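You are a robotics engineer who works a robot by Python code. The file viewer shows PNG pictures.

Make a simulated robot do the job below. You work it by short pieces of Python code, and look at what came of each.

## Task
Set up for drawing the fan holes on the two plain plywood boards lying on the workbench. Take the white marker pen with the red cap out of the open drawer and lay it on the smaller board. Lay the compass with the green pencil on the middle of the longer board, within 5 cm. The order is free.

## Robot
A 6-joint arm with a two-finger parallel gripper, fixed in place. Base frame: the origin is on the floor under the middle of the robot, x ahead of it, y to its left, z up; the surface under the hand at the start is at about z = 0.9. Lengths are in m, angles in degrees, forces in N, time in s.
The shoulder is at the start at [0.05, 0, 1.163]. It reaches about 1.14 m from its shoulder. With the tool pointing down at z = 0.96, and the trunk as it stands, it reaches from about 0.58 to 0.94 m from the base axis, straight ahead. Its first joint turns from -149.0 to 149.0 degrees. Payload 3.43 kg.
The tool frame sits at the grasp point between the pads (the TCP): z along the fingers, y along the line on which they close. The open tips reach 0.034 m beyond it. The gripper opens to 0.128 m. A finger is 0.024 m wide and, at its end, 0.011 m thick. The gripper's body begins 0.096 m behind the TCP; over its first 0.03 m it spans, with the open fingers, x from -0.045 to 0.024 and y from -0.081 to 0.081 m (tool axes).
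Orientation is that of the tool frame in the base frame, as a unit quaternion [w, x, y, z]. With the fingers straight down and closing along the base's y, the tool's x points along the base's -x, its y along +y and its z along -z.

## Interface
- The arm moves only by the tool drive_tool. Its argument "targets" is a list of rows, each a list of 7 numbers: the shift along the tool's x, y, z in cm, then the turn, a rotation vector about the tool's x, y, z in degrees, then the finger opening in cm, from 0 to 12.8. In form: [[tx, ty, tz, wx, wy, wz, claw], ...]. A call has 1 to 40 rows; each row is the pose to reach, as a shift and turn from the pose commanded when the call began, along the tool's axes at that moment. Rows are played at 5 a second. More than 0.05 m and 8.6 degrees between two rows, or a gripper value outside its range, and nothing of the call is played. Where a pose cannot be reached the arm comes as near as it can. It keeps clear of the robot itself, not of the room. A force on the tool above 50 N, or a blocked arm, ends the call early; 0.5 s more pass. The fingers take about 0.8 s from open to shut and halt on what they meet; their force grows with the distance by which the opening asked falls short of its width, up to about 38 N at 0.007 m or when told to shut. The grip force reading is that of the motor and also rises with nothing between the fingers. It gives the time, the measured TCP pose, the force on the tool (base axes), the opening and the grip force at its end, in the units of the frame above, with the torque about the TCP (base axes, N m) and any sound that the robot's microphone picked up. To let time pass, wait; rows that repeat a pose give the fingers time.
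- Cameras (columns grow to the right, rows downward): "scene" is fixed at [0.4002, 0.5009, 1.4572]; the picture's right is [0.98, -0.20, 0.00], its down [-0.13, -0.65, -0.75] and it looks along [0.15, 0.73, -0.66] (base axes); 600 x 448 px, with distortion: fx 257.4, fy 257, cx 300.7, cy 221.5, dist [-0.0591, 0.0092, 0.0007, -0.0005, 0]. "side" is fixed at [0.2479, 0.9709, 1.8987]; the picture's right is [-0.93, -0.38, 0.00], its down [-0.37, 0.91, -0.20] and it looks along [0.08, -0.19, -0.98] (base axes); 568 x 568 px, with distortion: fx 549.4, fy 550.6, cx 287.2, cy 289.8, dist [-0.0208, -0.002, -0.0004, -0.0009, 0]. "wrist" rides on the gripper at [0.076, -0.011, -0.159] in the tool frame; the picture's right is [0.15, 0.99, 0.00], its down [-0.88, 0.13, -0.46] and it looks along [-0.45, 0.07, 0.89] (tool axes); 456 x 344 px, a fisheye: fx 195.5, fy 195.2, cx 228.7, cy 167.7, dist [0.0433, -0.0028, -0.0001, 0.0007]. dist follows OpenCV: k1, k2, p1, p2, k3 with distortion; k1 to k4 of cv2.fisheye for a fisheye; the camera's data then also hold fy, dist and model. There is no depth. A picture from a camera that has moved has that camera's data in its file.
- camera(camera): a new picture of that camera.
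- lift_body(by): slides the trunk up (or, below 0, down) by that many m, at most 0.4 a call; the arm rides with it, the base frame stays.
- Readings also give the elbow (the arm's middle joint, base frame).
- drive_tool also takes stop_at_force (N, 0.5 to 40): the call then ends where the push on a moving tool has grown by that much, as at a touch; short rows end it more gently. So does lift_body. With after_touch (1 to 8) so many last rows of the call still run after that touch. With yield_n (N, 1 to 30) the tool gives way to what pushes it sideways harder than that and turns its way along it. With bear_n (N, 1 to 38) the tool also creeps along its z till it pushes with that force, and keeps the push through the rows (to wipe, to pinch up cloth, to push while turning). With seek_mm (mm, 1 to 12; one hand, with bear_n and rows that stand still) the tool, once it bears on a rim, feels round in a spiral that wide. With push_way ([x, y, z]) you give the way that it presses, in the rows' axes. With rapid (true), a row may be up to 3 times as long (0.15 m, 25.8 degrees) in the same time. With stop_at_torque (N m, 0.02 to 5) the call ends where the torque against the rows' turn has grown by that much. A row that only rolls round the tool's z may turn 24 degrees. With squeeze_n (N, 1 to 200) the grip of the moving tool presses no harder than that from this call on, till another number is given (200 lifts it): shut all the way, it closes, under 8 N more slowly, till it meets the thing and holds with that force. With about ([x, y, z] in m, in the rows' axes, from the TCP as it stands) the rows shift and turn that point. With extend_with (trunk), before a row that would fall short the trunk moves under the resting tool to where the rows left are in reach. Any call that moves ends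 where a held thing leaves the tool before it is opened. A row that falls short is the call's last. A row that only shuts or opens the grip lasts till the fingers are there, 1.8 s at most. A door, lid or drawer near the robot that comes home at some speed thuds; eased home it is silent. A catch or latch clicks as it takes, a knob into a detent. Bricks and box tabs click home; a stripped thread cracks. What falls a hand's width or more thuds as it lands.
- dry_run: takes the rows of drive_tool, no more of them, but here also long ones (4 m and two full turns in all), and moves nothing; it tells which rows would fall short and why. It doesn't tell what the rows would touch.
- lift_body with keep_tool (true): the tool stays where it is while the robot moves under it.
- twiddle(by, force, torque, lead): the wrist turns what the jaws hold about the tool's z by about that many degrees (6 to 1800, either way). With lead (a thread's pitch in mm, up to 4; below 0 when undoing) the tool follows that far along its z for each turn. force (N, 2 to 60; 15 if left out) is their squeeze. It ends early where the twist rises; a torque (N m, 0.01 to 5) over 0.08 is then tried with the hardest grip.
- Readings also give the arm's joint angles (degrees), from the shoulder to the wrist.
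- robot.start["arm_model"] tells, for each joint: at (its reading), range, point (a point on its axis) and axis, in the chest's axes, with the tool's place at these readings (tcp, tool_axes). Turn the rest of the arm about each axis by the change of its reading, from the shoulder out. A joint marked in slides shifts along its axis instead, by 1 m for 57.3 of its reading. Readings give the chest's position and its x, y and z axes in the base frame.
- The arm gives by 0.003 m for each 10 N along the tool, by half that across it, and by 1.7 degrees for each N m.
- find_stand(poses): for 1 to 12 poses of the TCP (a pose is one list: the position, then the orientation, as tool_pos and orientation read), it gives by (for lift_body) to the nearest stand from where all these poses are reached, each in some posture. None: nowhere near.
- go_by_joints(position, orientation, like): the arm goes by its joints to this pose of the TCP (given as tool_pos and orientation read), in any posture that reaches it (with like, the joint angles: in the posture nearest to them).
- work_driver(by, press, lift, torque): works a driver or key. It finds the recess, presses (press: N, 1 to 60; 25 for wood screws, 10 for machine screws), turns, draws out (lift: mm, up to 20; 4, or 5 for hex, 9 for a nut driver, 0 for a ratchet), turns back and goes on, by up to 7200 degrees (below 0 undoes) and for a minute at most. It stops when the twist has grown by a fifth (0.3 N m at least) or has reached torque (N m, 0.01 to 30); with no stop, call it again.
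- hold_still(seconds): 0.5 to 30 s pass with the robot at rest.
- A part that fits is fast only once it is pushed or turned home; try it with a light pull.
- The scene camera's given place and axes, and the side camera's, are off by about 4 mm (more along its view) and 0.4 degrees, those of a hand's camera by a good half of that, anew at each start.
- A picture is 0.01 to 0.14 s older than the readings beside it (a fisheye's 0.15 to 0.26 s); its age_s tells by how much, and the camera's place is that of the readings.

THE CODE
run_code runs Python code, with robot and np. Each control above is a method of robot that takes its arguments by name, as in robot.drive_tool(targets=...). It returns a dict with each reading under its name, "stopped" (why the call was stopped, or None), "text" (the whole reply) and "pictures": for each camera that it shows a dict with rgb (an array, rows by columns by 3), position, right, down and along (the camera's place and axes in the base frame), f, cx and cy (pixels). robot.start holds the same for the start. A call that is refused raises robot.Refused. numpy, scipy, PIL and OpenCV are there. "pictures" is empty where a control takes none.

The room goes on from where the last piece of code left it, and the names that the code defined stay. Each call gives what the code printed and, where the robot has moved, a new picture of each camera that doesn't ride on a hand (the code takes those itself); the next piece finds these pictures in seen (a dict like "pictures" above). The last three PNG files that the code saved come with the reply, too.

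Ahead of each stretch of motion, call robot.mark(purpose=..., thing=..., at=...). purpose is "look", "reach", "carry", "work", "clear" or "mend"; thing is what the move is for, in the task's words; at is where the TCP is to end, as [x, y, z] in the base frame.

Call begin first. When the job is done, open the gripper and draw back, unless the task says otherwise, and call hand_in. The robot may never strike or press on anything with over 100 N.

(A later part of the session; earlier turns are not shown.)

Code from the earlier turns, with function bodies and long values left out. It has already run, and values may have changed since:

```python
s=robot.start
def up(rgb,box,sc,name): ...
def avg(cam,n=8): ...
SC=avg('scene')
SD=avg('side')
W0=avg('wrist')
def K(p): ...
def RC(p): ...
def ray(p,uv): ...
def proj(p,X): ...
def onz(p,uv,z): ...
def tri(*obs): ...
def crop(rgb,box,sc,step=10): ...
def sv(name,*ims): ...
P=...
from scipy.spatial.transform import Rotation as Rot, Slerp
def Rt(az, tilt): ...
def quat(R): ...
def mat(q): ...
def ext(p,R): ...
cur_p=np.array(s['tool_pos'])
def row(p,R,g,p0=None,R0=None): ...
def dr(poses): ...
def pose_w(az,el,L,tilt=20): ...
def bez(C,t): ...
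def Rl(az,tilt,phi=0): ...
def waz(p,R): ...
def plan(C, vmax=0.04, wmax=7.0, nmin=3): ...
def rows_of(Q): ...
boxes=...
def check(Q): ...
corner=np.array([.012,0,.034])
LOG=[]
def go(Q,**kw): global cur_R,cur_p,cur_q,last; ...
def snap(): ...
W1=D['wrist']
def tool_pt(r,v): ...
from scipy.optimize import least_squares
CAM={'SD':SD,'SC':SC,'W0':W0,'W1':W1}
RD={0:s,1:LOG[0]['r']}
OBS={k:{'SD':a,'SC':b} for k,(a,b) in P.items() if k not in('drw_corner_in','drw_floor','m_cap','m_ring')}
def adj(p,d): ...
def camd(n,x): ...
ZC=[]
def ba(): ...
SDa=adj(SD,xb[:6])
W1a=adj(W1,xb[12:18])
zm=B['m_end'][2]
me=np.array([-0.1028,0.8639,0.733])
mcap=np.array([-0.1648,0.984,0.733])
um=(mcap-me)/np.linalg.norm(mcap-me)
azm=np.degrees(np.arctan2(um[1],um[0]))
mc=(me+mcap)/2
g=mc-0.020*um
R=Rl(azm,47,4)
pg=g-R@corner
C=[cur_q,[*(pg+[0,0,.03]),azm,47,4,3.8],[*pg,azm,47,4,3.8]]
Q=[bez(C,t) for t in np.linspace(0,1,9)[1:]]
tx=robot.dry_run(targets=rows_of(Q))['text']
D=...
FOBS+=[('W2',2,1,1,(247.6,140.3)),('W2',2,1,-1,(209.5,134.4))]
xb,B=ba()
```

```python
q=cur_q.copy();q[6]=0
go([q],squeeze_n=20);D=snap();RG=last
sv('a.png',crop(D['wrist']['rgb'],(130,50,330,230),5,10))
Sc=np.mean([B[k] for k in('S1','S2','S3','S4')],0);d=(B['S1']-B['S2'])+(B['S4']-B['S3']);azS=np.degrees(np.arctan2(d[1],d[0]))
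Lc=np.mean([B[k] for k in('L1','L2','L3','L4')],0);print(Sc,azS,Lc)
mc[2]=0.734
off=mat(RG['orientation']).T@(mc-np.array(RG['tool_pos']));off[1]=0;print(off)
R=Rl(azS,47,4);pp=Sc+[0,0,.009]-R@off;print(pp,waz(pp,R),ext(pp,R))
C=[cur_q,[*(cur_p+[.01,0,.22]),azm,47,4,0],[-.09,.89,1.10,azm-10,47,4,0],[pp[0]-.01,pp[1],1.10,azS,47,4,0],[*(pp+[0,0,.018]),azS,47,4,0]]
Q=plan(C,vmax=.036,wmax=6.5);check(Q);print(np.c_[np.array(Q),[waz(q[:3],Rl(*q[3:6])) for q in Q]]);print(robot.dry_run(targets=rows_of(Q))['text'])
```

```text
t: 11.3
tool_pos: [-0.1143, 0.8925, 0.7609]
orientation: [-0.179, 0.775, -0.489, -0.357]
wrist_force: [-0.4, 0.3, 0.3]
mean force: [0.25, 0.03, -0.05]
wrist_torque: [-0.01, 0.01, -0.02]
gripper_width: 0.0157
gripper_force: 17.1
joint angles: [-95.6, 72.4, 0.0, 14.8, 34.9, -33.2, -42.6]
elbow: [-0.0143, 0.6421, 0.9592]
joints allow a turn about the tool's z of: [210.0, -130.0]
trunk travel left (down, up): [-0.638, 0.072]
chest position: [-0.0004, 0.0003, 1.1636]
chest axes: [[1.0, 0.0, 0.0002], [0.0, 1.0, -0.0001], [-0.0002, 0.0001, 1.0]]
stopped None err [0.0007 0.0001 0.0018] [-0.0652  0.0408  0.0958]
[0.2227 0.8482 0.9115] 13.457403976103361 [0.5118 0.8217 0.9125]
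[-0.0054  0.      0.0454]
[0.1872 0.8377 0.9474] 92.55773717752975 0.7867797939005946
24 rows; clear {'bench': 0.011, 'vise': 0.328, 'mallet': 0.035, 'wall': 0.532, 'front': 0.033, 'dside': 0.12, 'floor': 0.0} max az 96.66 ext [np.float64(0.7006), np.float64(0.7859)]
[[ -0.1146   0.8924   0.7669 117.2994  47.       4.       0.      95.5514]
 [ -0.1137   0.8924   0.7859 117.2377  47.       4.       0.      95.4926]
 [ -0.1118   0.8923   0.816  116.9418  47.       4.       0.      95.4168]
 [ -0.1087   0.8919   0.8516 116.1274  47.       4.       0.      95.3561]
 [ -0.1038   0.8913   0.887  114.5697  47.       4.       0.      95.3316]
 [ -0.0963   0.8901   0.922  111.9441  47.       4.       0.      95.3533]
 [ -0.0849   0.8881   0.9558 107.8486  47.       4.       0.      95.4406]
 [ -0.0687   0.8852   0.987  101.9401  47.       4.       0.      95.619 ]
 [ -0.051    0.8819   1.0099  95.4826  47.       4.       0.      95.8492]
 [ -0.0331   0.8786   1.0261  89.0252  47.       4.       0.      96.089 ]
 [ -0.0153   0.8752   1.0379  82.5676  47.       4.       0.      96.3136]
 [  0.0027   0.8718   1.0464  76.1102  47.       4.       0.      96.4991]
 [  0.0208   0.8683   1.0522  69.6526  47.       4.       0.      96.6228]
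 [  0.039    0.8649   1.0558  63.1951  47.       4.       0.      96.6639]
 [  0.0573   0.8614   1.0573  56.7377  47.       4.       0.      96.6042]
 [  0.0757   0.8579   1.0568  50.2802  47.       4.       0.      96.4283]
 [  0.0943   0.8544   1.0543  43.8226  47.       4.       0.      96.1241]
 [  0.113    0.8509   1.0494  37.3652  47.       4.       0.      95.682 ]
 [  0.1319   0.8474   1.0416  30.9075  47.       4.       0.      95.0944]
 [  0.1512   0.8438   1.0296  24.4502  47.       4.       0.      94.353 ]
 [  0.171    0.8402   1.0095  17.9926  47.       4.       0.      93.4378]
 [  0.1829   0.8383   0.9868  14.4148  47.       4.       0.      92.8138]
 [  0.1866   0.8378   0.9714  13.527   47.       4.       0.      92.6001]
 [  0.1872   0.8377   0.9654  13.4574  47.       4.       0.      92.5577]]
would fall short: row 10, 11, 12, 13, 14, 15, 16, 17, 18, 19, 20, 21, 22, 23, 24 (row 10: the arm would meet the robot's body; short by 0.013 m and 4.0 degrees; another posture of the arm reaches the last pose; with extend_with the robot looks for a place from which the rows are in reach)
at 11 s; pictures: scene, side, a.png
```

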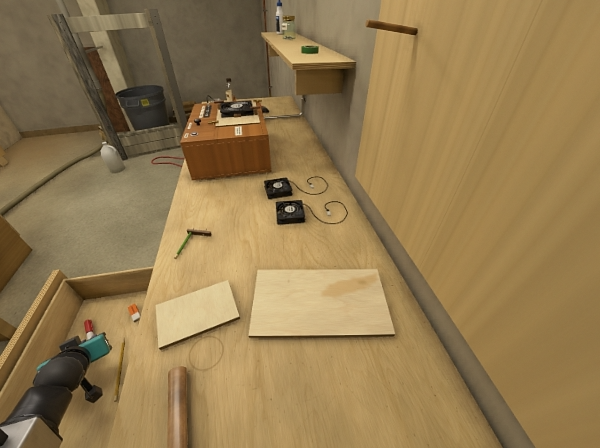

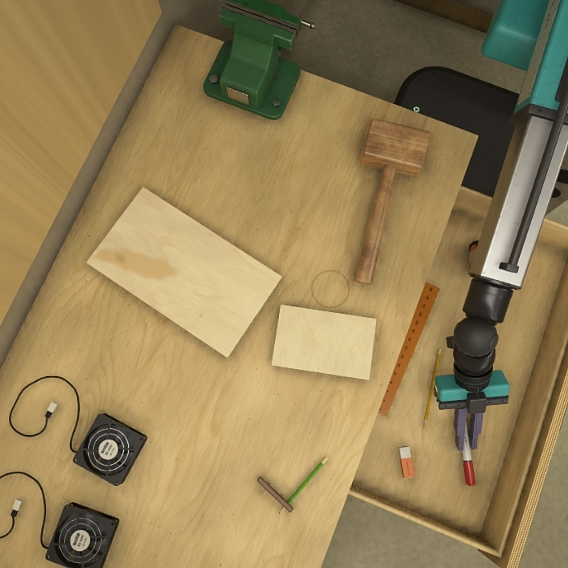

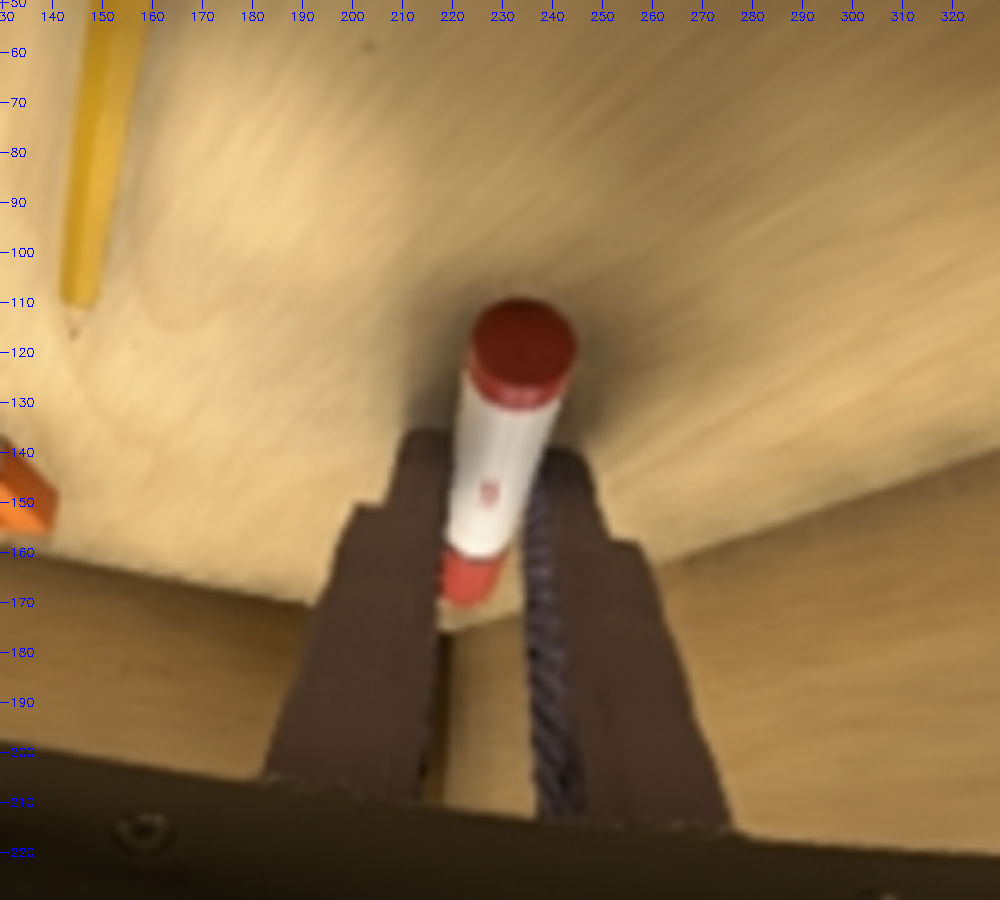

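```python
C=[cur_q,[*(cur_p+[.012,0,.22]),azm,47,4,0],[-.07,.89,1.09,azm-2,47,4,0],[pp[0]-.005,pp[1],1.09,azS+12,47,4,0],[*(pp+[0,0,.018]),azS,47,4,0]]
Q=plan(C,vmax=.036,wmax=6.5);check(Q);check(Q[:-5]);print(np.round([waz(q[:3],Rl(*q[3:6])) for q in Q],1));tx=robot.dry_run(targets=rows_of(Q))['text'];print(tx)
if tx.startswith('every'):
    robot.mark(purpose='carry',thing='white marker pen with the red cap',at=[float(x) for x in pp])
    go(Q);D=snap()
    sv('a.png',crop(D['wrist']['rgb'],(110,40,350,230),5,10))
    sv('b.png',crop(D['side']['rgb'],(260,290,400,400),5,10),crop(D['scene']['rgb'],(130,260,260,370),5,10))
```

```text
24 rows; clear {'bench': 0.011, 'vise': 0.327, 'mallet': 0.035, 'wall': 0.532, 'front': 0.033, 'dside': 0.12, 'floor': 0.0} max az 95.54 ext [np.float64(0.6945), np.float64(0.7859)]
19 rows; clear {'bench': 0.048, 'vise': 0.34, 'mallet': 0.089, 'wall': 0.566, 'front': 0.033, 'dside': 0.12, 'floor': 0.0} max az 95.54 ext [np.float64(0.6945), np.float64(0.776)]
[95.5 95.5 95.3 95.1 94.8 94.6 94.3 94.1 94.  94.  94.1 94.2 94.3 94.4
 94.4 94.3 94.2 94.  93.7 93.4 92.9 92.6 92.6 92.6]
every row is in reach
t: 16.6
tool_pos: [0.1862, 0.8375, 0.9658]
orientation: [0.391, -0.094, 0.912, 0.079]
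wrist_force: [0.0, 0.7, -0.2]
wrist_torque: [0.01, 0.01, 0.01]
gripper_width: 0.0157
gripper_force: 17.0
joint angles: [-92.6, 87.9, 0.0, 15.2, -46.4, -77.8, 87.0]
elbow: [0.0189, 0.6806, 1.1377]
joints allow a turn about the tool's z of: [80.0, -260.0]
trunk travel left (down, up): [-0.638, 0.072]
chest position: [-0.0003, 0.0003, 1.1636]
chest axes: [[1.0, 0.0, 0.0002], [0.0, 1.0, -0.0001], [-0.0002, 0.0001, 1.0]]
stopped None err [-0.001  -0.0002  0.0004] [-0.0835  0.1121 -0.011 ]
at 17 s; pictures: scene, side, a.png, b.png
```

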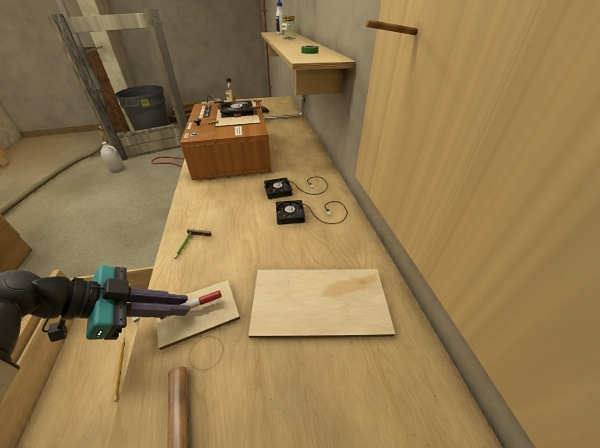

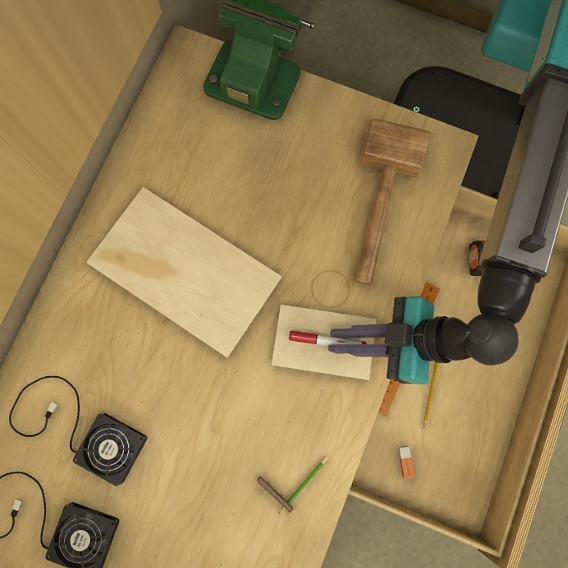

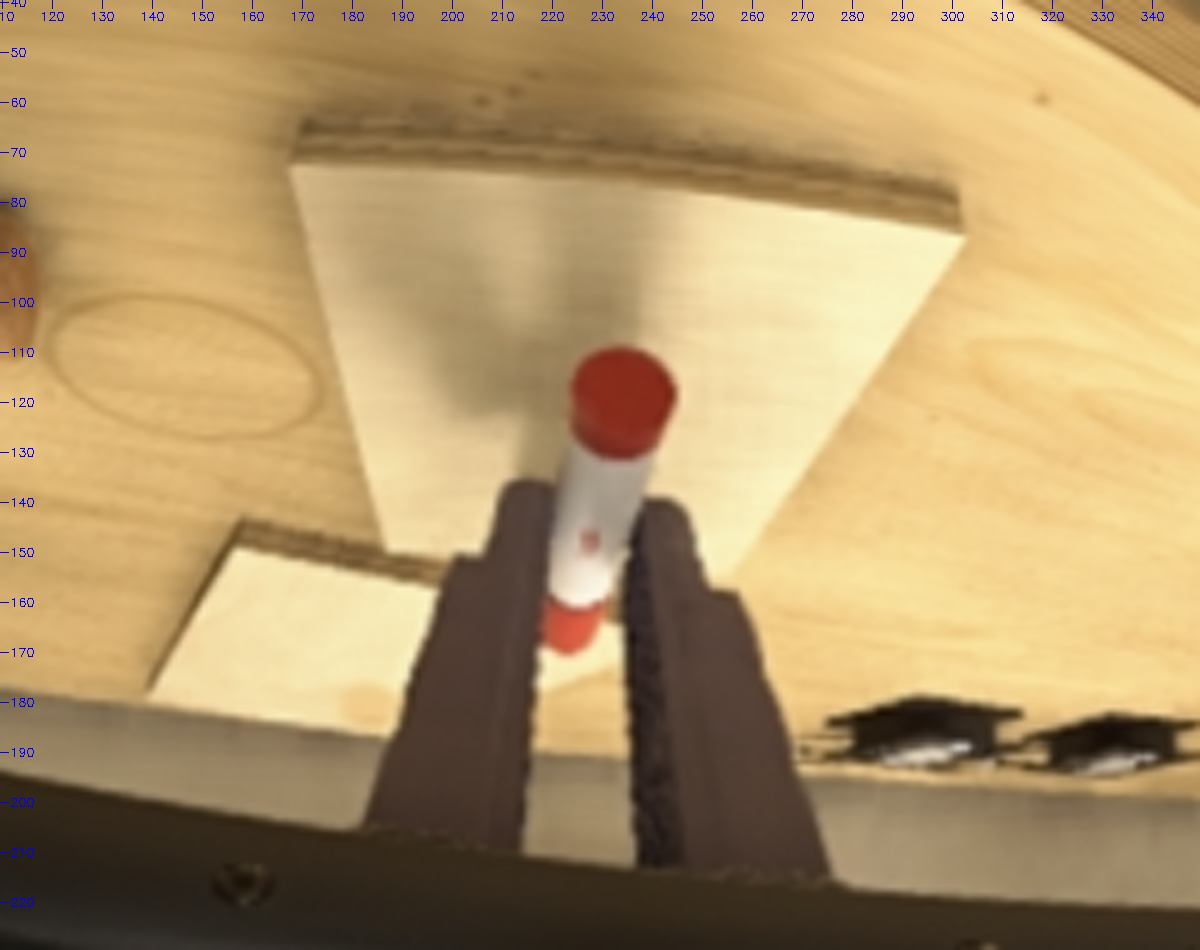

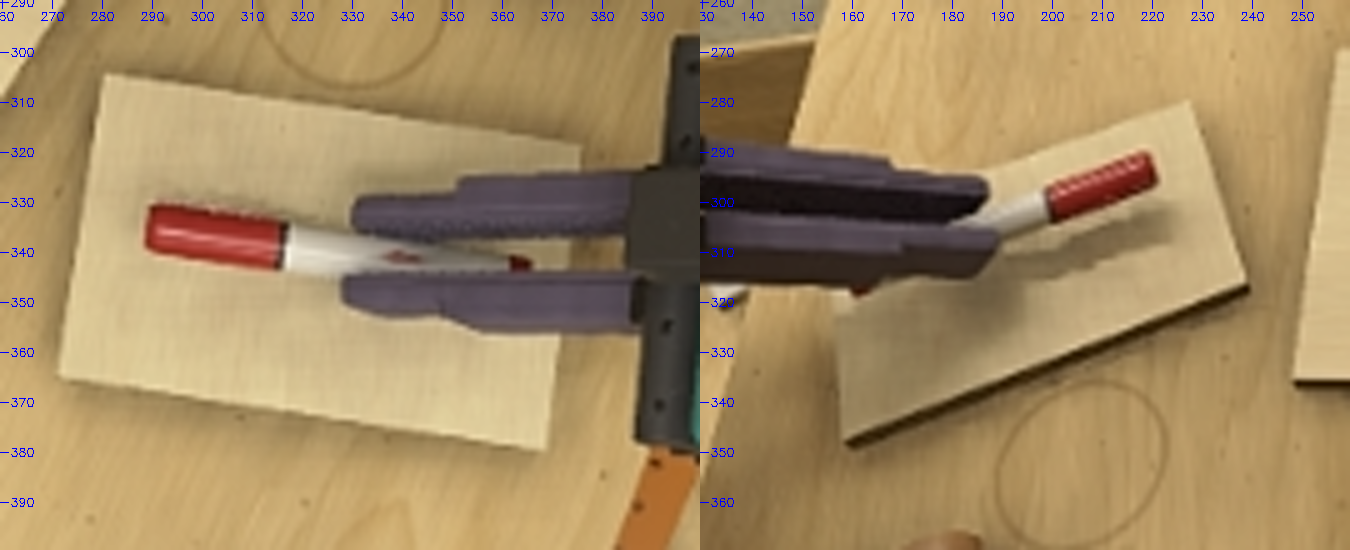

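```python
CAM['W3']=D['wrist'];RD[3]=last
OBS['S2']['W3']=(167.3,72.3);OBS['S3']['W3']=(303,86.7);OBS['S1']['W3']=(186.7,150);OBS['L2']['W3']=(156.2,148.6);OBS['L1']['W3']=(138.4,180)
xb,B=ba()
W3a=adj(CAM['W3'],xb[12:18]);print(proj(W3a,[B['S3']-[0,0,h] for h in(.006,.009,.012)]),proj(W3a,[B[k] for k in('p_end','p_ferr','p_root','bar1','bar2')]))
sv('b.png',crop(CAM['W3']['rgb'],(330,110,430,200),10,10))
pp[2]+=B['S2'][2]-Sc[2]
Q=[[*(pp+[0,0,h]),azS,47,4,0] for h in(.013,.009,.006,.004,.0025,.001,0,-.001,-.002,-.003,-.004)]
go(Q,stop_at_force=2);D=snap()
sv('a.png',crop(D['wrist']['rgb'],(110,40,350,230),5,10))
```

```text
rms 0.6208241422223111 [[-0.0002  0.0027  0.     -0.0024  0.0042  0.0022]
 [ 0.0002 -0.0007 -0.0001 -0.0031 -0.0001 -0.0002]
 [ 0.0005  0.0003  0.0021 -0.0043  0.006   0.0007]] [-0.0006  0.001  -0.0001]
m_end [-0.103   0.8634  0.7335] [0.0008 0.0009 0.0011]
m_logo [-0.1229  0.904   0.7421] [0.0008 0.001  0.001 ]
p_end [0.1459 1.0343 0.9038] [0.001  0.001  0.0025]
p_ferr [0.15   1.0452 0.9052] [0.001  0.0011 0.0026]
p_root [0.1788 1.1278 0.9069] [0.001  0.0012 0.0028]
p_tip [0.1865 1.1492 0.9057] [0.0011 0.0013 0.003 ]
nail [0.2281 1.1352 0.9084] [0.0011 0.0012 0.0029]
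bar1 [0.2412 1.1094 0.9151] [0.001  0.0011 0.0022]
bar2 [0.1703 1.1353 0.9151] [0.001  0.0011 0.0022]
L1 [0.6508 0.7036 0.9106] [0.0011 0.0009 0.0011]
L2 [0.3388 0.7654 0.9104] [0.0008 0.0006 0.001 ]
L3 [0.373  0.9404 0.9107] [0.0009 0.001  0.0011]
L4 [0.6859 0.8781 0.9107] [0.001  0.0011 0.0011]
S1 [0.3214 0.8146 0.9109] [0.0008 0.0006 0.0007]
S2 [0.1506 0.7736 0.9109] [0.0007 0.0005 0.0007]
S3 [0.1243 0.8814 0.9111] [0.0007 0.0006 0.0007]
S4 [0.295  0.9225 0.911 ] [0.0009 0.0009 0.0008]
ypen_end [-0.0179  0.7471  0.723 ] [0.0013 0.001  0.0031]
ypen_tip [-0.0396  0.9142  0.7284] [0.0008 0.0011 0.0011]
drw_floor [-0.2116  1.0683  0.7276] [0.0012 0.0014 0.0013]
drw_top [-0.2163  1.0774  0.8268] [0.001  0.0012 0.0013]
e1 [-0.0036  0.9697  0.7351] [0.0007 0.0011 0.0011]
e2 [-0.022   0.9599  0.7349] [0.0007 0.0011 0.0011]
e3 [-0.0516  1.0127  0.7353] [0.0008 0.0012 0.0011]
e4 [-0.0329  1.0226  0.7353] [0.0009 0.0012 0.0011]
[[302.0915  81.2071]
 [301.5728  78.6009]
 [301.0557  76.0489]] [[375.3139 130.2165]
 [376.9155 134.0567]
 [385.6705 151.4747]
 [354.0005 163.6366]
 [392.3217 155.2366]]
t: 18.9
tool_pos: [0.186, 0.8372, 0.9456]
orientation: [0.393, -0.095, 0.911, 0.08]
wrist_force: [-0.2, -0.6, 0.6]
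wrist_torque: [0.03, -0.02, -0.01]
gripper_width: 0.0157
gripper_force: 17.1
joint angles: [-92.6, 86.4, 0.0, 15.2, -46.7, -76.7, 88.0]
elbow: [0.0152, 0.6827, 1.1209]
joints allow a turn about the tool's z of: [80.0, -260.0]
trunk travel left (down, up): [-0.638, 0.072]
chest position: [-0.0004, 0.0002, 1.1636]
chest axes: [[1.0, 0.0, 0.0002], [0.0, 1.0, 0.0], [-0.0002, 0.0, 1.0]]
stopped in row 9: the force on the tool changed by as much as was asked; the commanded pose now lies on the row's line, as far along as the tool got
stopped stopped in row 9: the force on the tool changed by as much as was asked; the commanded pose now lies on the row's line, as far along as the tool got err [-0.0012 -0.0005  0.0027] [-0.2204 -0.1435 -0.0992]
at 19 s; pictures: scene, side, b.png, a.png
```

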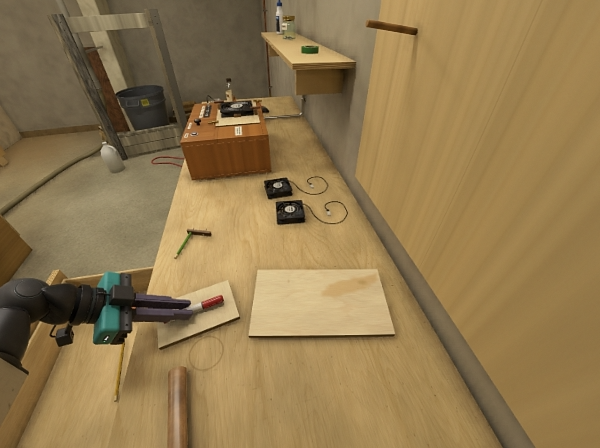

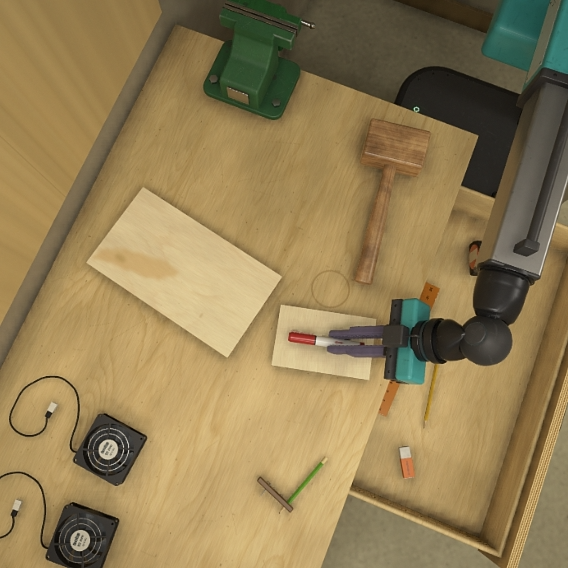

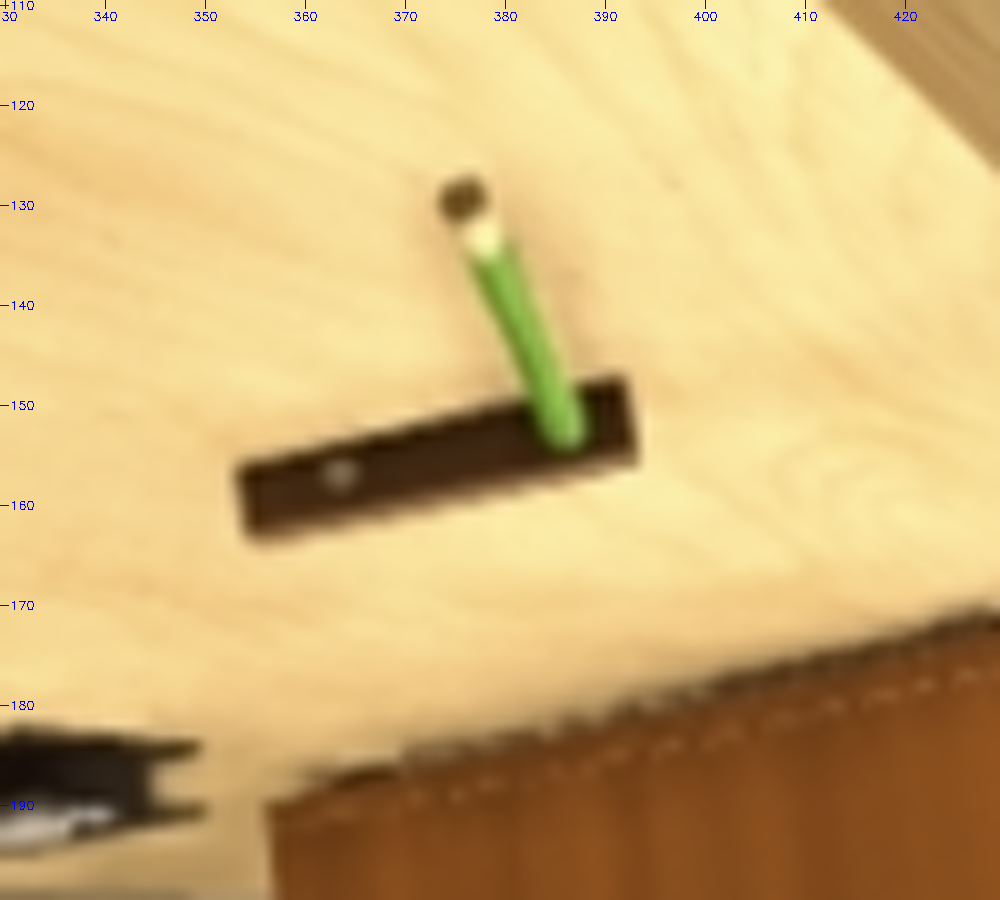

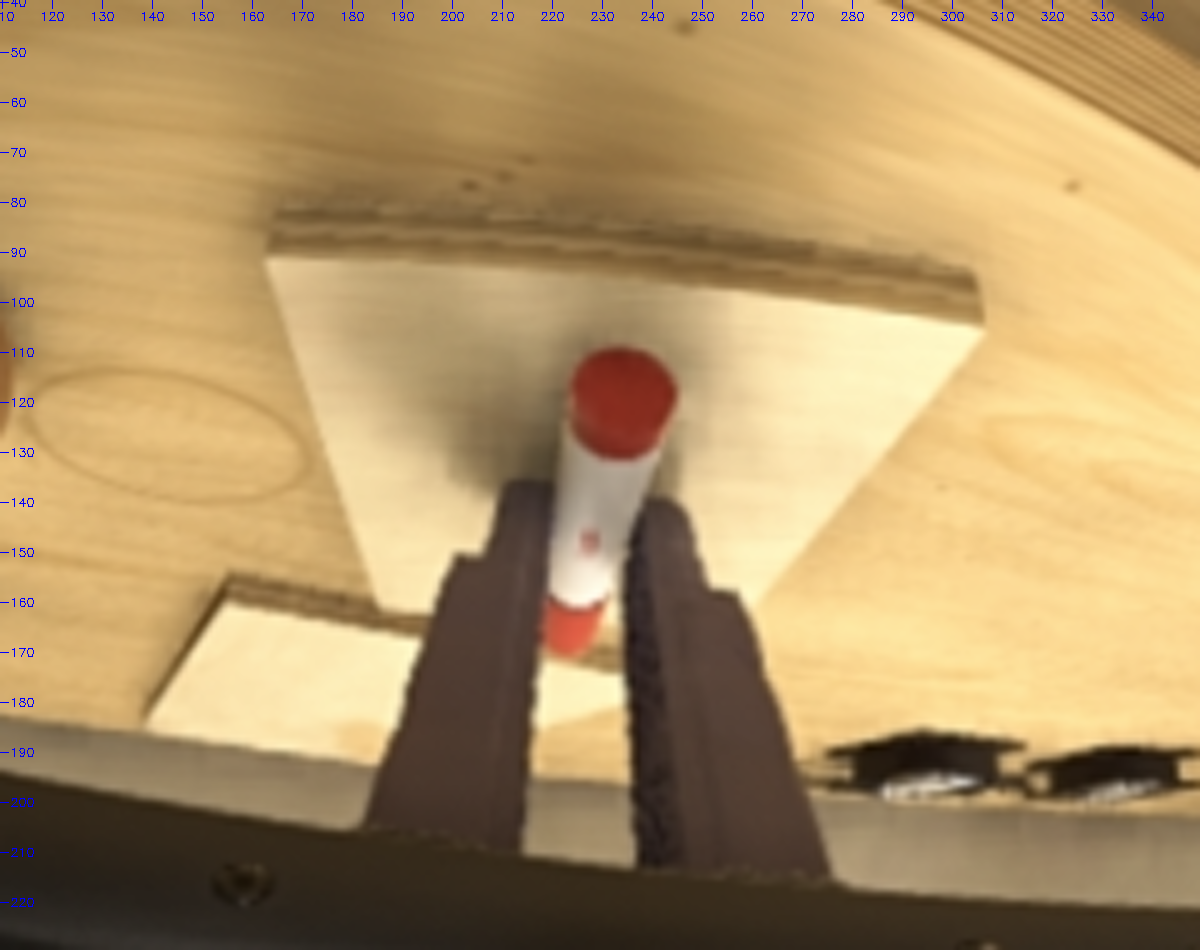

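```python
cur_q[2]=last['tool_pos'][2];cur_p=cur_q[:3].copy()
CAM['W4']=D['wrist'];RD[4]=last
OBS['S2']['W4']=(162.5,91);OBS['S3']['W4']=(306.7,104.8);OBS['S1']['W4']=(185.3,161);OBS['L2']['W4']=(154.8,159.2);OBS['L1']['W4']=(138,185.3)
OBS['p_end']['W3']=(375.7,129.4);OBS['p_root']['W3']=(385.7,151.7);OBS['bar1']['W3']=(354.3,163.6);OBS['bar2']['W3']=(393,156)
OBS['speck']={'SC':(140.9,333.9),'W3':(318,59.3),'W4':(324.1,76.8)}
print(tri((SC,(140.9,333.9)),(CAM['W3'],(205.8,59.8)),(CAM['W4'],(203.4,76.7))),tri((SC,(146.9,309)),(CAM['W3'],(318,59.3)),(CAM['W4'],(324.1,76.8))))
OBS['speck']['SC']=(146.9,309)
xb,B=ba()
up_=B['p_root']-B['p_end'];up_/=np.linalg.norm(up_);azp=np.degrees(np.arctan2(up_[1],up_[0]));print(azp,up_)
for dd in(.025,.03,.035):
  for t in(51,53,55):
    g=B['p_root']-dd*up_;g[2]=.9015;R=Rl(azp,t,0);p=g-R@corner
    print(dd,t,round(ext(p,R),4),round(ext(p+[0,0,.05],R),4),(p+R@np.array([.105,0,-.14]))[2],dr([(p+[0,0,.08],R),(p,R)])[:100])
```

```text
(array([0.114 , 0.7982, 0.9243]), [0.006362265385138245, 0.002528443329689296, 0.0041924539274018355]) (array([0.1004, 0.8812, 0.8978]), [0.0019375911136390333, 0.0010993346891775937, 0.0009093375502698512])
rms 0.6195438852444964 [[ 0.0001  0.0024 -0.     -0.0027  0.0039  0.002 ]
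 [ 0.0003 -0.0004 -0.0001 -0.0028 -0.0004 -0.0002]
 [ 0.0007  0.0002  0.0023 -0.0044  0.005   0.0002]] [-0.0006  0.0009 -0.0001]
m_end [-0.1031  0.8634  0.7335] [0.0008 0.0009 0.0011]
m_logo [-0.123   0.904   0.7421] [0.0008 0.001  0.0009]
p_end [0.1455 1.0345 0.9027] [0.0008 0.0009 0.0009]
p_ferr [0.1499 1.0451 0.9052] [0.001  0.001  0.0025]
p_root [0.1789 1.1276 0.9072] [0.0009 0.001  0.0011]
p_tip [0.1864 1.1492 0.9057] [0.0011 0.0012 0.0029]
nail [0.228  1.1352 0.9084] [0.0011 0.0012 0.0028]
bar1 [0.2409 1.1093 0.9155] [0.0009 0.0009 0.001 ]
bar2 [0.1701 1.1354 0.9157] [0.0009 0.0009 0.001 ]
L1 [0.651  0.7036 0.9101] [0.001  0.0009 0.0009]
L2 [0.3389 0.7654 0.9099] [0.0007 0.0005 0.0007]
L3 [0.3731 0.9404 0.9102] [0.0009 0.001  0.0009]
L4 [0.6861 0.8782 0.9102] [0.0009 0.0011 0.0009]
S1 [0.3215 0.8143 0.9109] [0.0008 0.0006 0.0006]
S2 [0.1507 0.7735 0.911 ] [0.0007 0.0004 0.0006]
S3 [0.1245 0.8811 0.9111] [0.0006 0.0006 0.0006]
S4 [0.295  0.9225 0.911 ] [0.0009 0.0009 0.0007]
ypen_end [-0.0179  0.747   0.7229] [0.0013 0.001  0.0031]
ypen_tip [-0.0397  0.9142  0.7285] [0.0008 0.001  0.0011]
drw_floor [-0.2115  1.0683  0.7276] [0.0011 0.0014 0.0012]
drw_top [-0.2163  1.0774  0.8269] [0.001  0.0012 0.0012]
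e1 [-0.0036  0.9697  0.7351] [0.0006 0.001  0.001 ]
e2 [-0.022   0.9599  0.735 ] [0.0007 0.001  0.001 ]
e3 [-0.0517  1.0127  0.7353] [0.0008 0.0011 0.001 ]
e4 [-0.0329  1.0226  0.7353] [0.0009 0.0011 0.001 ]
speck [0.1007 0.8804 0.8997] [0.0008 0.0009 0.0011]
70.2879715232954 [0.337  0.9404 0.0449]
0.025 51 0.911 0.9081 0.9387271736271734 would fall short: row 1, 2 (row 1: joint 3 at its end (1 is at the shoulder); short by 0.014 m and 3
0.025 53 0.9056 0.9023 0.9319427115940582 would fall short: row 1, 2 (row 1: joint 3 at its end (1 is at the shoulder); short by 0.006 m and 1
0.025 55 0.9005 0.8968 0.9251211598062058 would fall short: row 2 (row 2: joint 3 at its end (1 is at the shoulder); short by 0.011 m and 0.0 
0.03 51 0.9062 0.9033 0.9387271736271734 would fall short: row 1, 2 (row 1: joint 3 at its end (1 is at the shoulder); short by 0.008 m and 1
0.03 53 0.9008 0.8975 0.9319427115940582 would fall short: row 2 (row 2: joint 3 at its end (1 is at the shoulder); short by 0.011 m and 0.0 
0.03 55 0.8958 0.892 0.9251211598062058 every row is in reach
0.035 51 0.9014 0.8986 0.9387271736271734 would fall short: row 2 (row 2: joint 3 at its end (1 is at the shoulder); short by 0.021 m and 0.0 
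0.035 53 0.896 0.8927 0.9319427115940582 every row is in reach
0.035 55 0.891 0.8872 0.9251211598062058 every row is in reach
at 19 s; pictures: scene, side
```

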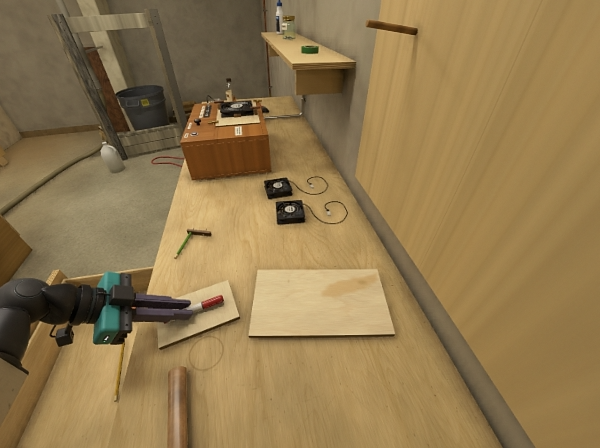

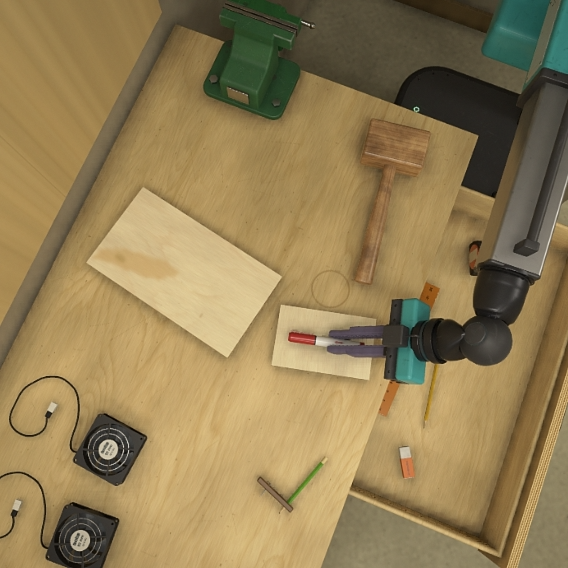

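```python
robot.mark(purpose='clear',thing='white marker pen with the red cap',at=[float(x) for x in cur_p])
q=cur_q.copy();q[6]=3.4
go([q])
g=B['p_root']-.039*up_;g[2]=.9008;R=Rl(azp,52,0);pc=g-R@corner
pre=pc+[0,0,.028]
C=[cur_q,[*(cur_p+[0,0,.09]),azS,47,4,3.4],[.18,.87,1.05,azS+15,48,3,3.4],[*pre[:2],1.04,azp,52,0,3],[*pre,azp,52,0,3]]
Q=plan(C,vmax=.036,wmax=6.5);boxes['marker']=([.15,.82,.9],[.295,.875,.931]);check(Q[3:]);print(np.array(Q));tx=robot.dry_run(targets=rows_of(Q))['text'];print(tx)
if tx.startswith('every') and last['gripper_width']>.03:
    robot.mark(purpose='reach',thing='compass with the green pencil',at=[float(x) for x in pc])
    go(Q);D=snap()
    sv('a.png',crop(D['wrist']['rgb'],(150,55,280,175),8,10))
    sv('b.png',crop(D['side']['rgb'],(245,420,365,530),6,10),crop(D['scene']['rgb'],(140,185,230,275),7,10))
    print(proj(adj(D['wrist'],xb[12:18]),[B[k] for k in('p_end','p_ferr','p_root','bar1','bar2')]))
```

```text
t: 19.6
tool_pos: [0.1857, 0.8373, 0.9454]
orientation: [0.393, -0.095, 0.911, 0.08]
wrist_force: [-0.2, 0.3, 0.2]
mean force: [0.13, 0.24, 0.36]
wrist_torque: [0.02, 0.01, 0.0]
gripper_width: 0.0336
gripper_force: 0.1
joint angles: [-92.6, 86.4, 0.0, 15.2, -46.8, -76.7, 88.0]
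elbow: [0.0199, 0.6848, 1.1222]
joints allow a turn about the tool's z of: [80.0, -260.0]
trunk travel left (down, up): [-0.638, 0.072]
chest position: [-0.0004, 0.0003, 1.1636]
chest axes: [[1.0, 0.0, 0.0002], [0.0, 1.0, -0.0001], [-0.0002, 0.0001, 1.0]]
stopped None err [-0.0015 -0.0004 -0.0002] [-0.2204 -0.1435 -0.0992]
11 rows; clear {'bench': 0.009, 'vise': 0.342, 'mallet': 0.078, 'wall': 0.532, 'front': 0.265, 'dside': 0.084, 'floor': 0.198, 'marker': 0.039} max az 92.28 ext [np.float64(0.7897), np.float64(0.8928)]
[[ 0.1872  0.8378  0.9531 13.4987 47.0028  3.9972  3.4   ]
 [ 0.1869  0.8392  0.9711 14.0307 47.0404  3.9614  3.3993]
 [ 0.1856  0.8476  0.9985 16.8469 47.2536  3.7692  3.3909]
 [ 0.1826  0.8686  1.0191 22.9083 47.743   3.3502  3.3627]
 [ 0.1796  0.8919  1.0279 29.0622 48.2619  2.921   3.3268]
 [ 0.1765  0.9165  1.0314 35.2117 48.7944  2.4897  3.2864]
 [ 0.1735  0.9422  1.0315 41.3565 49.3373  2.0568  3.2424]
 [ 0.1705  0.9686  1.0288 47.4966 49.8885  1.6227  3.1955]
 [ 0.1674  0.9957  1.0232 53.632  50.4469  1.1876  3.1462]
 [ 0.1644  1.0234  1.0138 59.7626 51.012   0.7516  3.0945]
 [ 0.1614  1.0515  0.9976 65.8292 51.5783  0.319   3.0411]
 [ 0.1597  1.0676  0.9792 69.2218 51.8986  0.0764  3.01  ]
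 [ 0.1592  1.0723  0.9649 70.2085 51.9924  0.0057  3.0008]
 [ 0.1592  1.0727  0.9592 70.288  52.      0.      3.    ]]
every row is in reach
t: 22.8
tool_pos: [0.1594, 1.0734, 0.9633]
orientation: [0.359, -0.518, 0.734, 0.252]
wrist_force: [-0.2, -0.1, -0.1]
wrist_torque: [-0.04, 0.0, -0.02]
gripper_width: 0.0306
gripper_force: 0.0
joint angles: [-87.2, 86.9, 0.0, 21.4, -21.6, -38.3, 27.7]
elbow: [0.0919, 0.79, 1.1176]
joints allow a turn about the tool's z of: [140.0, -200.0]
trunk travel left (down, up): [-0.638, 0.072]
chest position: [-0.0003, 0.0003, 1.1636]
chest axes: [[1.0, 0.0, 0.0002], [0.0, 1.0, -0.0001], [-0.0002, 0.0001, 1.0]]
stopped None err [0.0002 0.0007 0.0041] [ 0.0076 -0.0463 -0.1386]
[[239.5288  79.0456]
 [236.6345  89.1367]
 [227.5546 128.9768]
 [176.1769 129.6315]
 [234.8962 137.6847]]
at 23 s; pictures: scene, side, a.png, b.png
```

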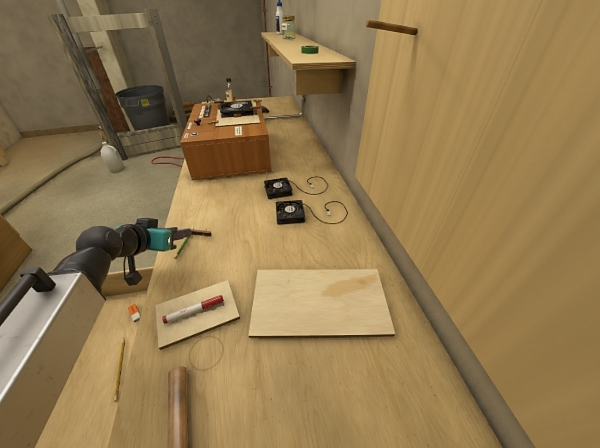

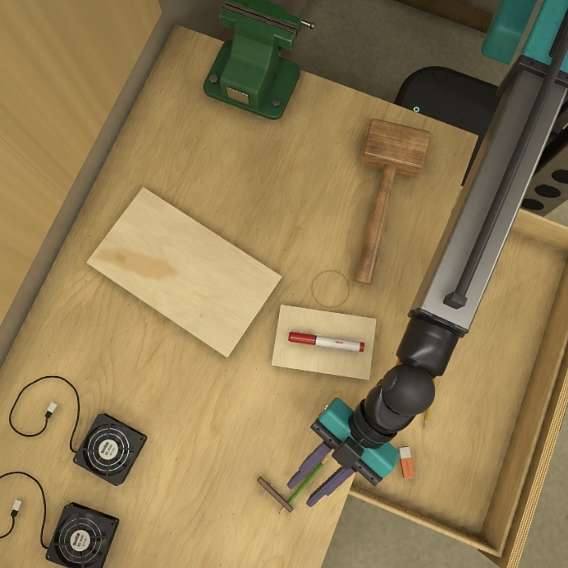

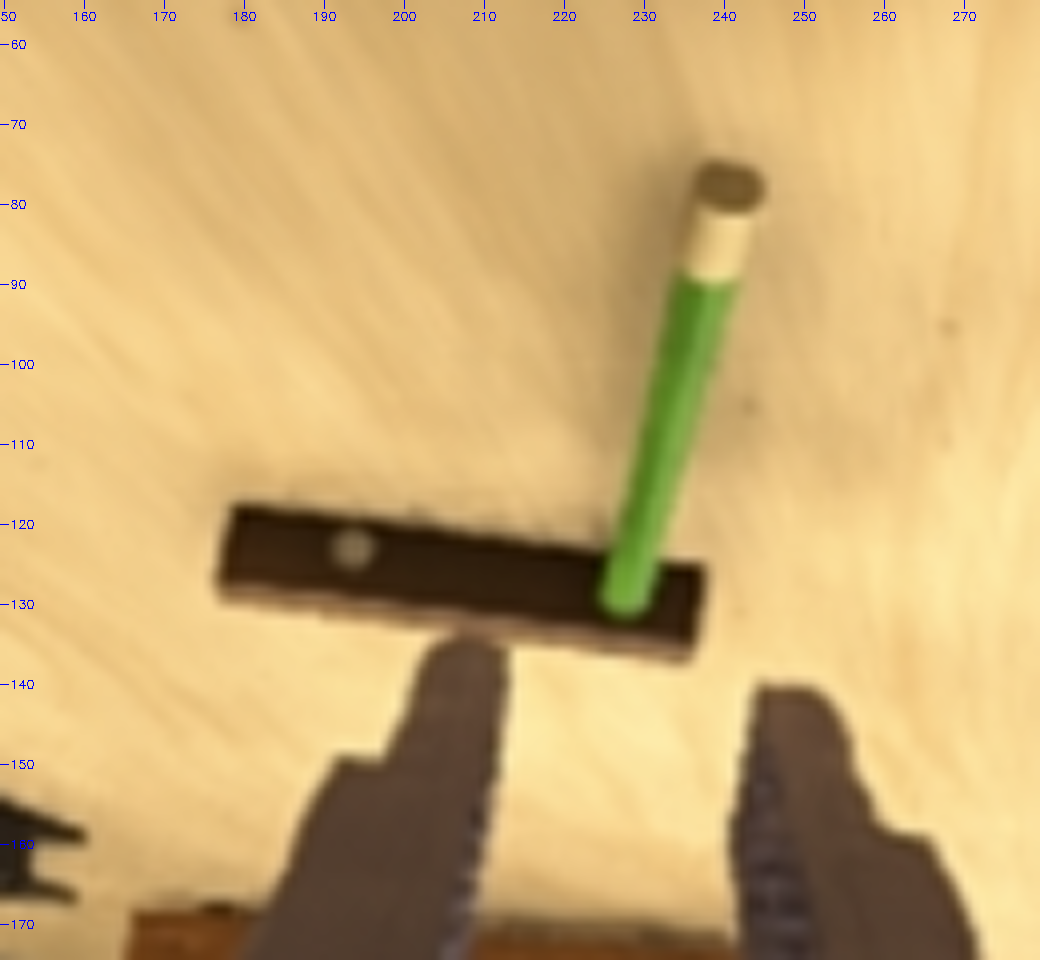

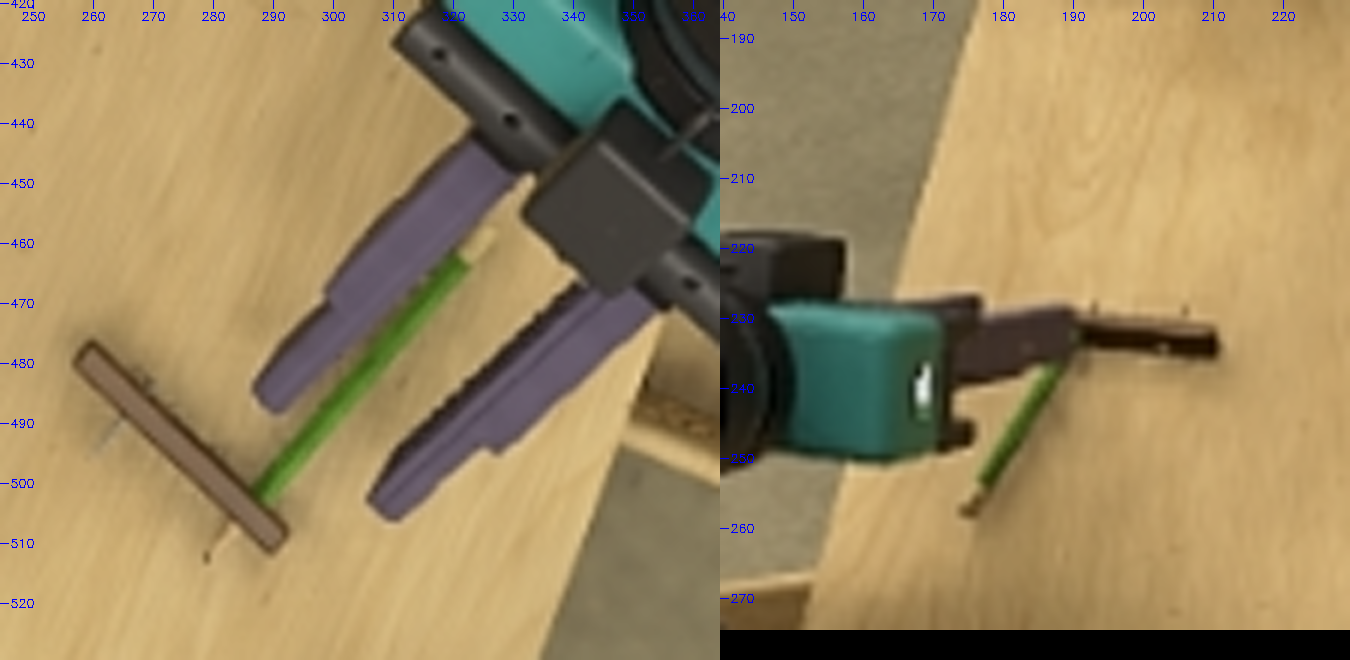

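```python
cam_t=mat(s['orientation']).T@(W0['position']-np.array(s['tool_pos']));cam_R=mat(s['orientation']).T@RC(W0)
def pose_from_cam(p):
    R=RC(p)@cam_R.T;return p['position']-R@cam_t,R
print(pose_from_cam(D['wrist'])[0])
CAM['W5']=D['wrist'];RD[5]=last
OBS['p_end']['W5']=(240.5,77.8);OBS['p_root']['W5']=(227.8,128.6);OBS['bar1']['W5']=(176.7,128.5);OBS['bar2']['W5']=(236,136)
OBS['sp2']={'SD':(329.9,478.9),'W5':(268,95.4)}
import io,contextlib
with contextlib.redirect_stdout(io.StringIO()): xb,B=ba()
print({k:B[k] for k in('p_end','p_root','bar1','bar2','sp2','speck')})
up_=B['p_root']-B['p_end'];up_/=np.linalg.norm(up_);azp=np.degrees(np.arctan2(up_[1],up_[0]))
g=B['p_root']-.039*up_;g[2]=.9005;R=Rl(azp,52,0);pc=g-R@corner;print(pc,azp,ext(pc,R))
Q=[[*(pc+[0,0,h]),azp,52,0,2.6] for h in(.022,.016,.011,.007,.004,.002,.001,0,-.001)]
tx=robot.dry_run(targets=rows_of(Q))['text'];print(tx)
if tx.startswith('every'):
    go(Q,stop_at_force=2);D=snap();print('corner',tool_pt(last,corner),pose_from_cam(D['wrist'])[0])
    sv('a.png',crop(D['wrist']['rgb'],(160,90,280,190),9,10))
```

```text
[0.1573 1.0732 0.9629]
{'p_end': array([0.145 , 1.0341, 0.9021]), 'p_root': array([0.1786, 1.1274, 0.9068]), 'bar1': array([0.2407, 1.1094, 0.9143]), 'bar2': array([0.1694, 1.1353, 0.9143]), 'sp2': array([0.1251, 1.0652, 0.8989]), 'speck': array([0.1006, 0.8802, 0.8999])}
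[0.1588 1.0725 0.9309] 70.18583090814259 0.8948454803343553
every row is in reach
t: 25.1
tool_pos: [0.1585, 1.0725, 0.9329]
orientation: [0.357, -0.518, 0.735, 0.251]
wrist_force: [0.6, 0.2, -0.1]
wrist_torque: [0.02, 0.0, 0.01]
gripper_width: 0.0254
gripper_force: 0.0
joint angles: [-87.2, 85.0, 0.0, 21.5, -22.6, -36.5, 29.0]
elbow: [0.0891, 0.7893, 1.0932]
joints allow a turn about the tool's z of: [140.0, -200.0]
trunk travel left (down, up): [-0.638, 0.072]
chest position: [-0.0003, 0.0003, 1.1636]
chest axes: [[1.0, 0.0, 0.0002], [0.0, 1.0, -0.0001], [-0.0002, 0.0001, 1.0]]
stopped None err [-0.0003  0.      0.003 ] [-0.0782  0.2226 -0.1256]
corner [0.165  1.0907 0.9024] [0.1571 1.0739 0.9327]
at 25 s; pictures: scene, side, a.png
```

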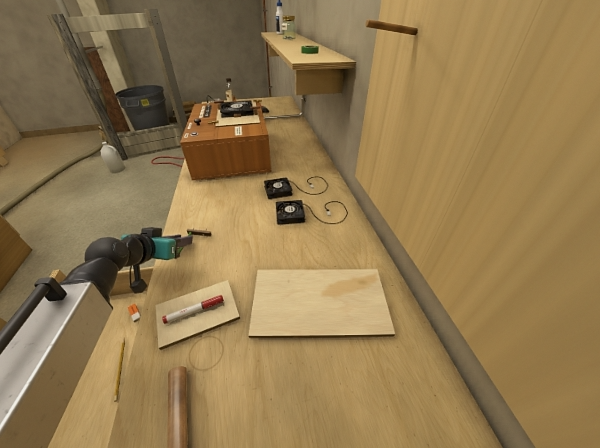

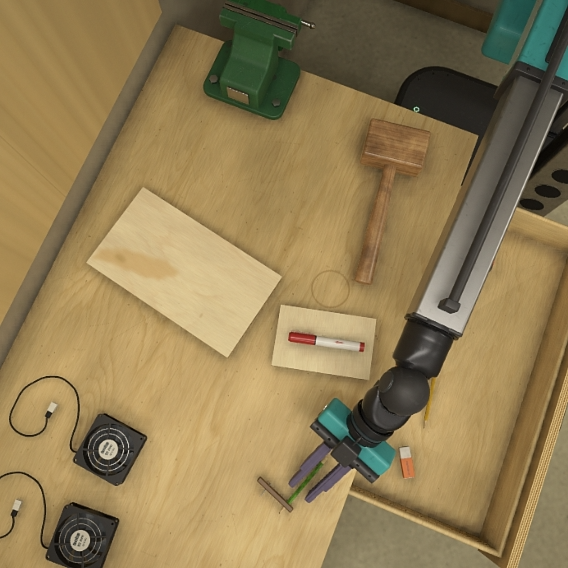

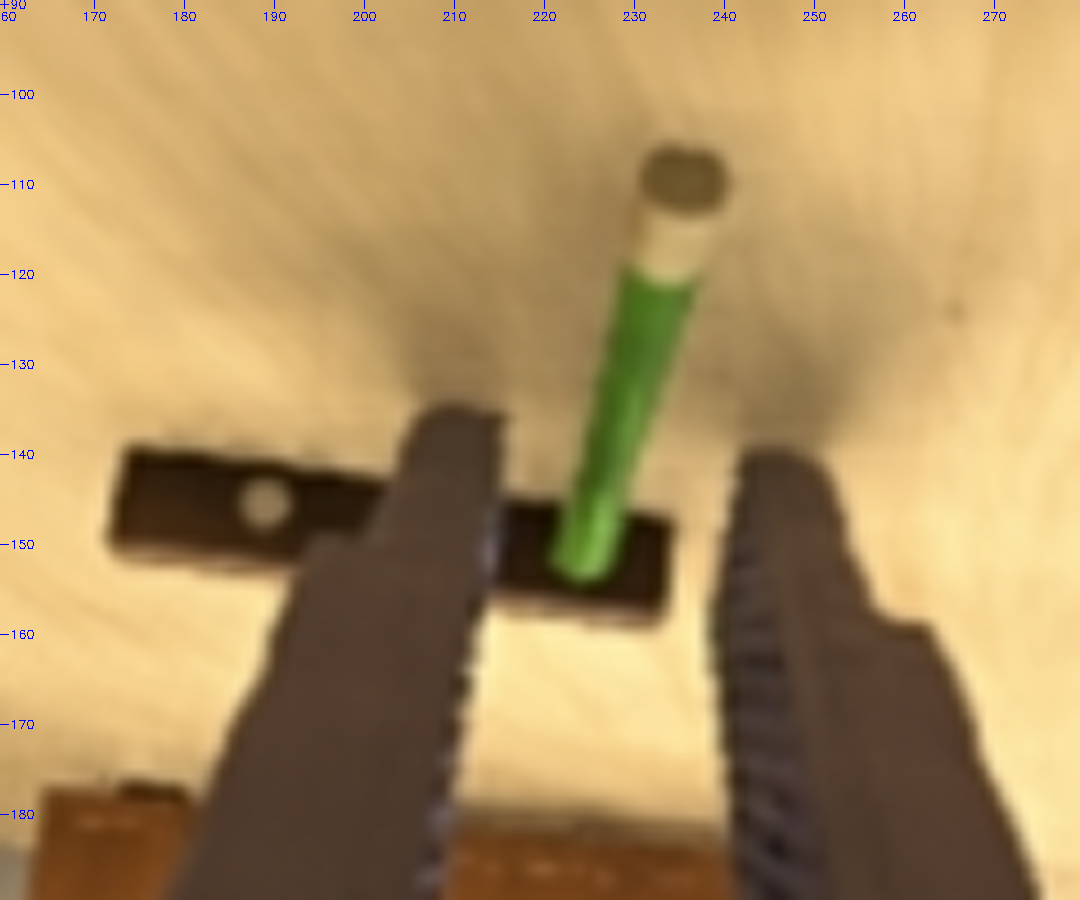

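```python
q0=cur_q.copy()
Q=[q0-np.array([0,0,h,0,0,0,0]) for h in(.0012,.0022,.003)]
go(Q,stop_at_force=2);D=snap();print('corner',tool_pt(last,corner),pose_from_cam(D['wrist'])[0])
sv('a.png',crop(D['wrist']['rgb'],(160,90,280,190),9,10))
```

```text
t: 26.4
tool_pos: [0.1584, 1.0736, 0.931]
orientation: [0.358, -0.518, 0.735, 0.251]
wrist_force: [0.4, 0.6, 1.1]
wrist_torque: [0.02, -0.02, -0.02]
gripper_width: 0.0254
gripper_force: 0.1
joint angles: [-87.2, 84.8, 0.0, 21.5, -22.7, -36.4, 29.2]
elbow: [0.0877, 0.7888, 1.0947]
joints allow a turn about the tool's z of: [140.0, -200.0]
trunk travel left (down, up): [-0.638, 0.072]
chest position: [-0.0003, 0.0002, 1.1636]
chest axes: [[1.0, 0.0, 0.0002], [0.0, 1.0, 0.0], [-0.0002, 0.0, 1.0]]
stopped in row 3: the force on the tool changed by as much as was asked; the commanded pose now lies on the row's line, as far along as the tool got
stopped stopped in row 3: the force on the tool changed by as much as was asked; the commanded pose now lies on the row's line, as far along as the tool got err [-0.0004  0.0011  0.0041] [-0.0189  0.1382 -0.1545]
corner [0.165  1.0918 0.9006] [0.157  1.0741 0.9293]
at 26 s; pictures: scene, side, a.png
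```

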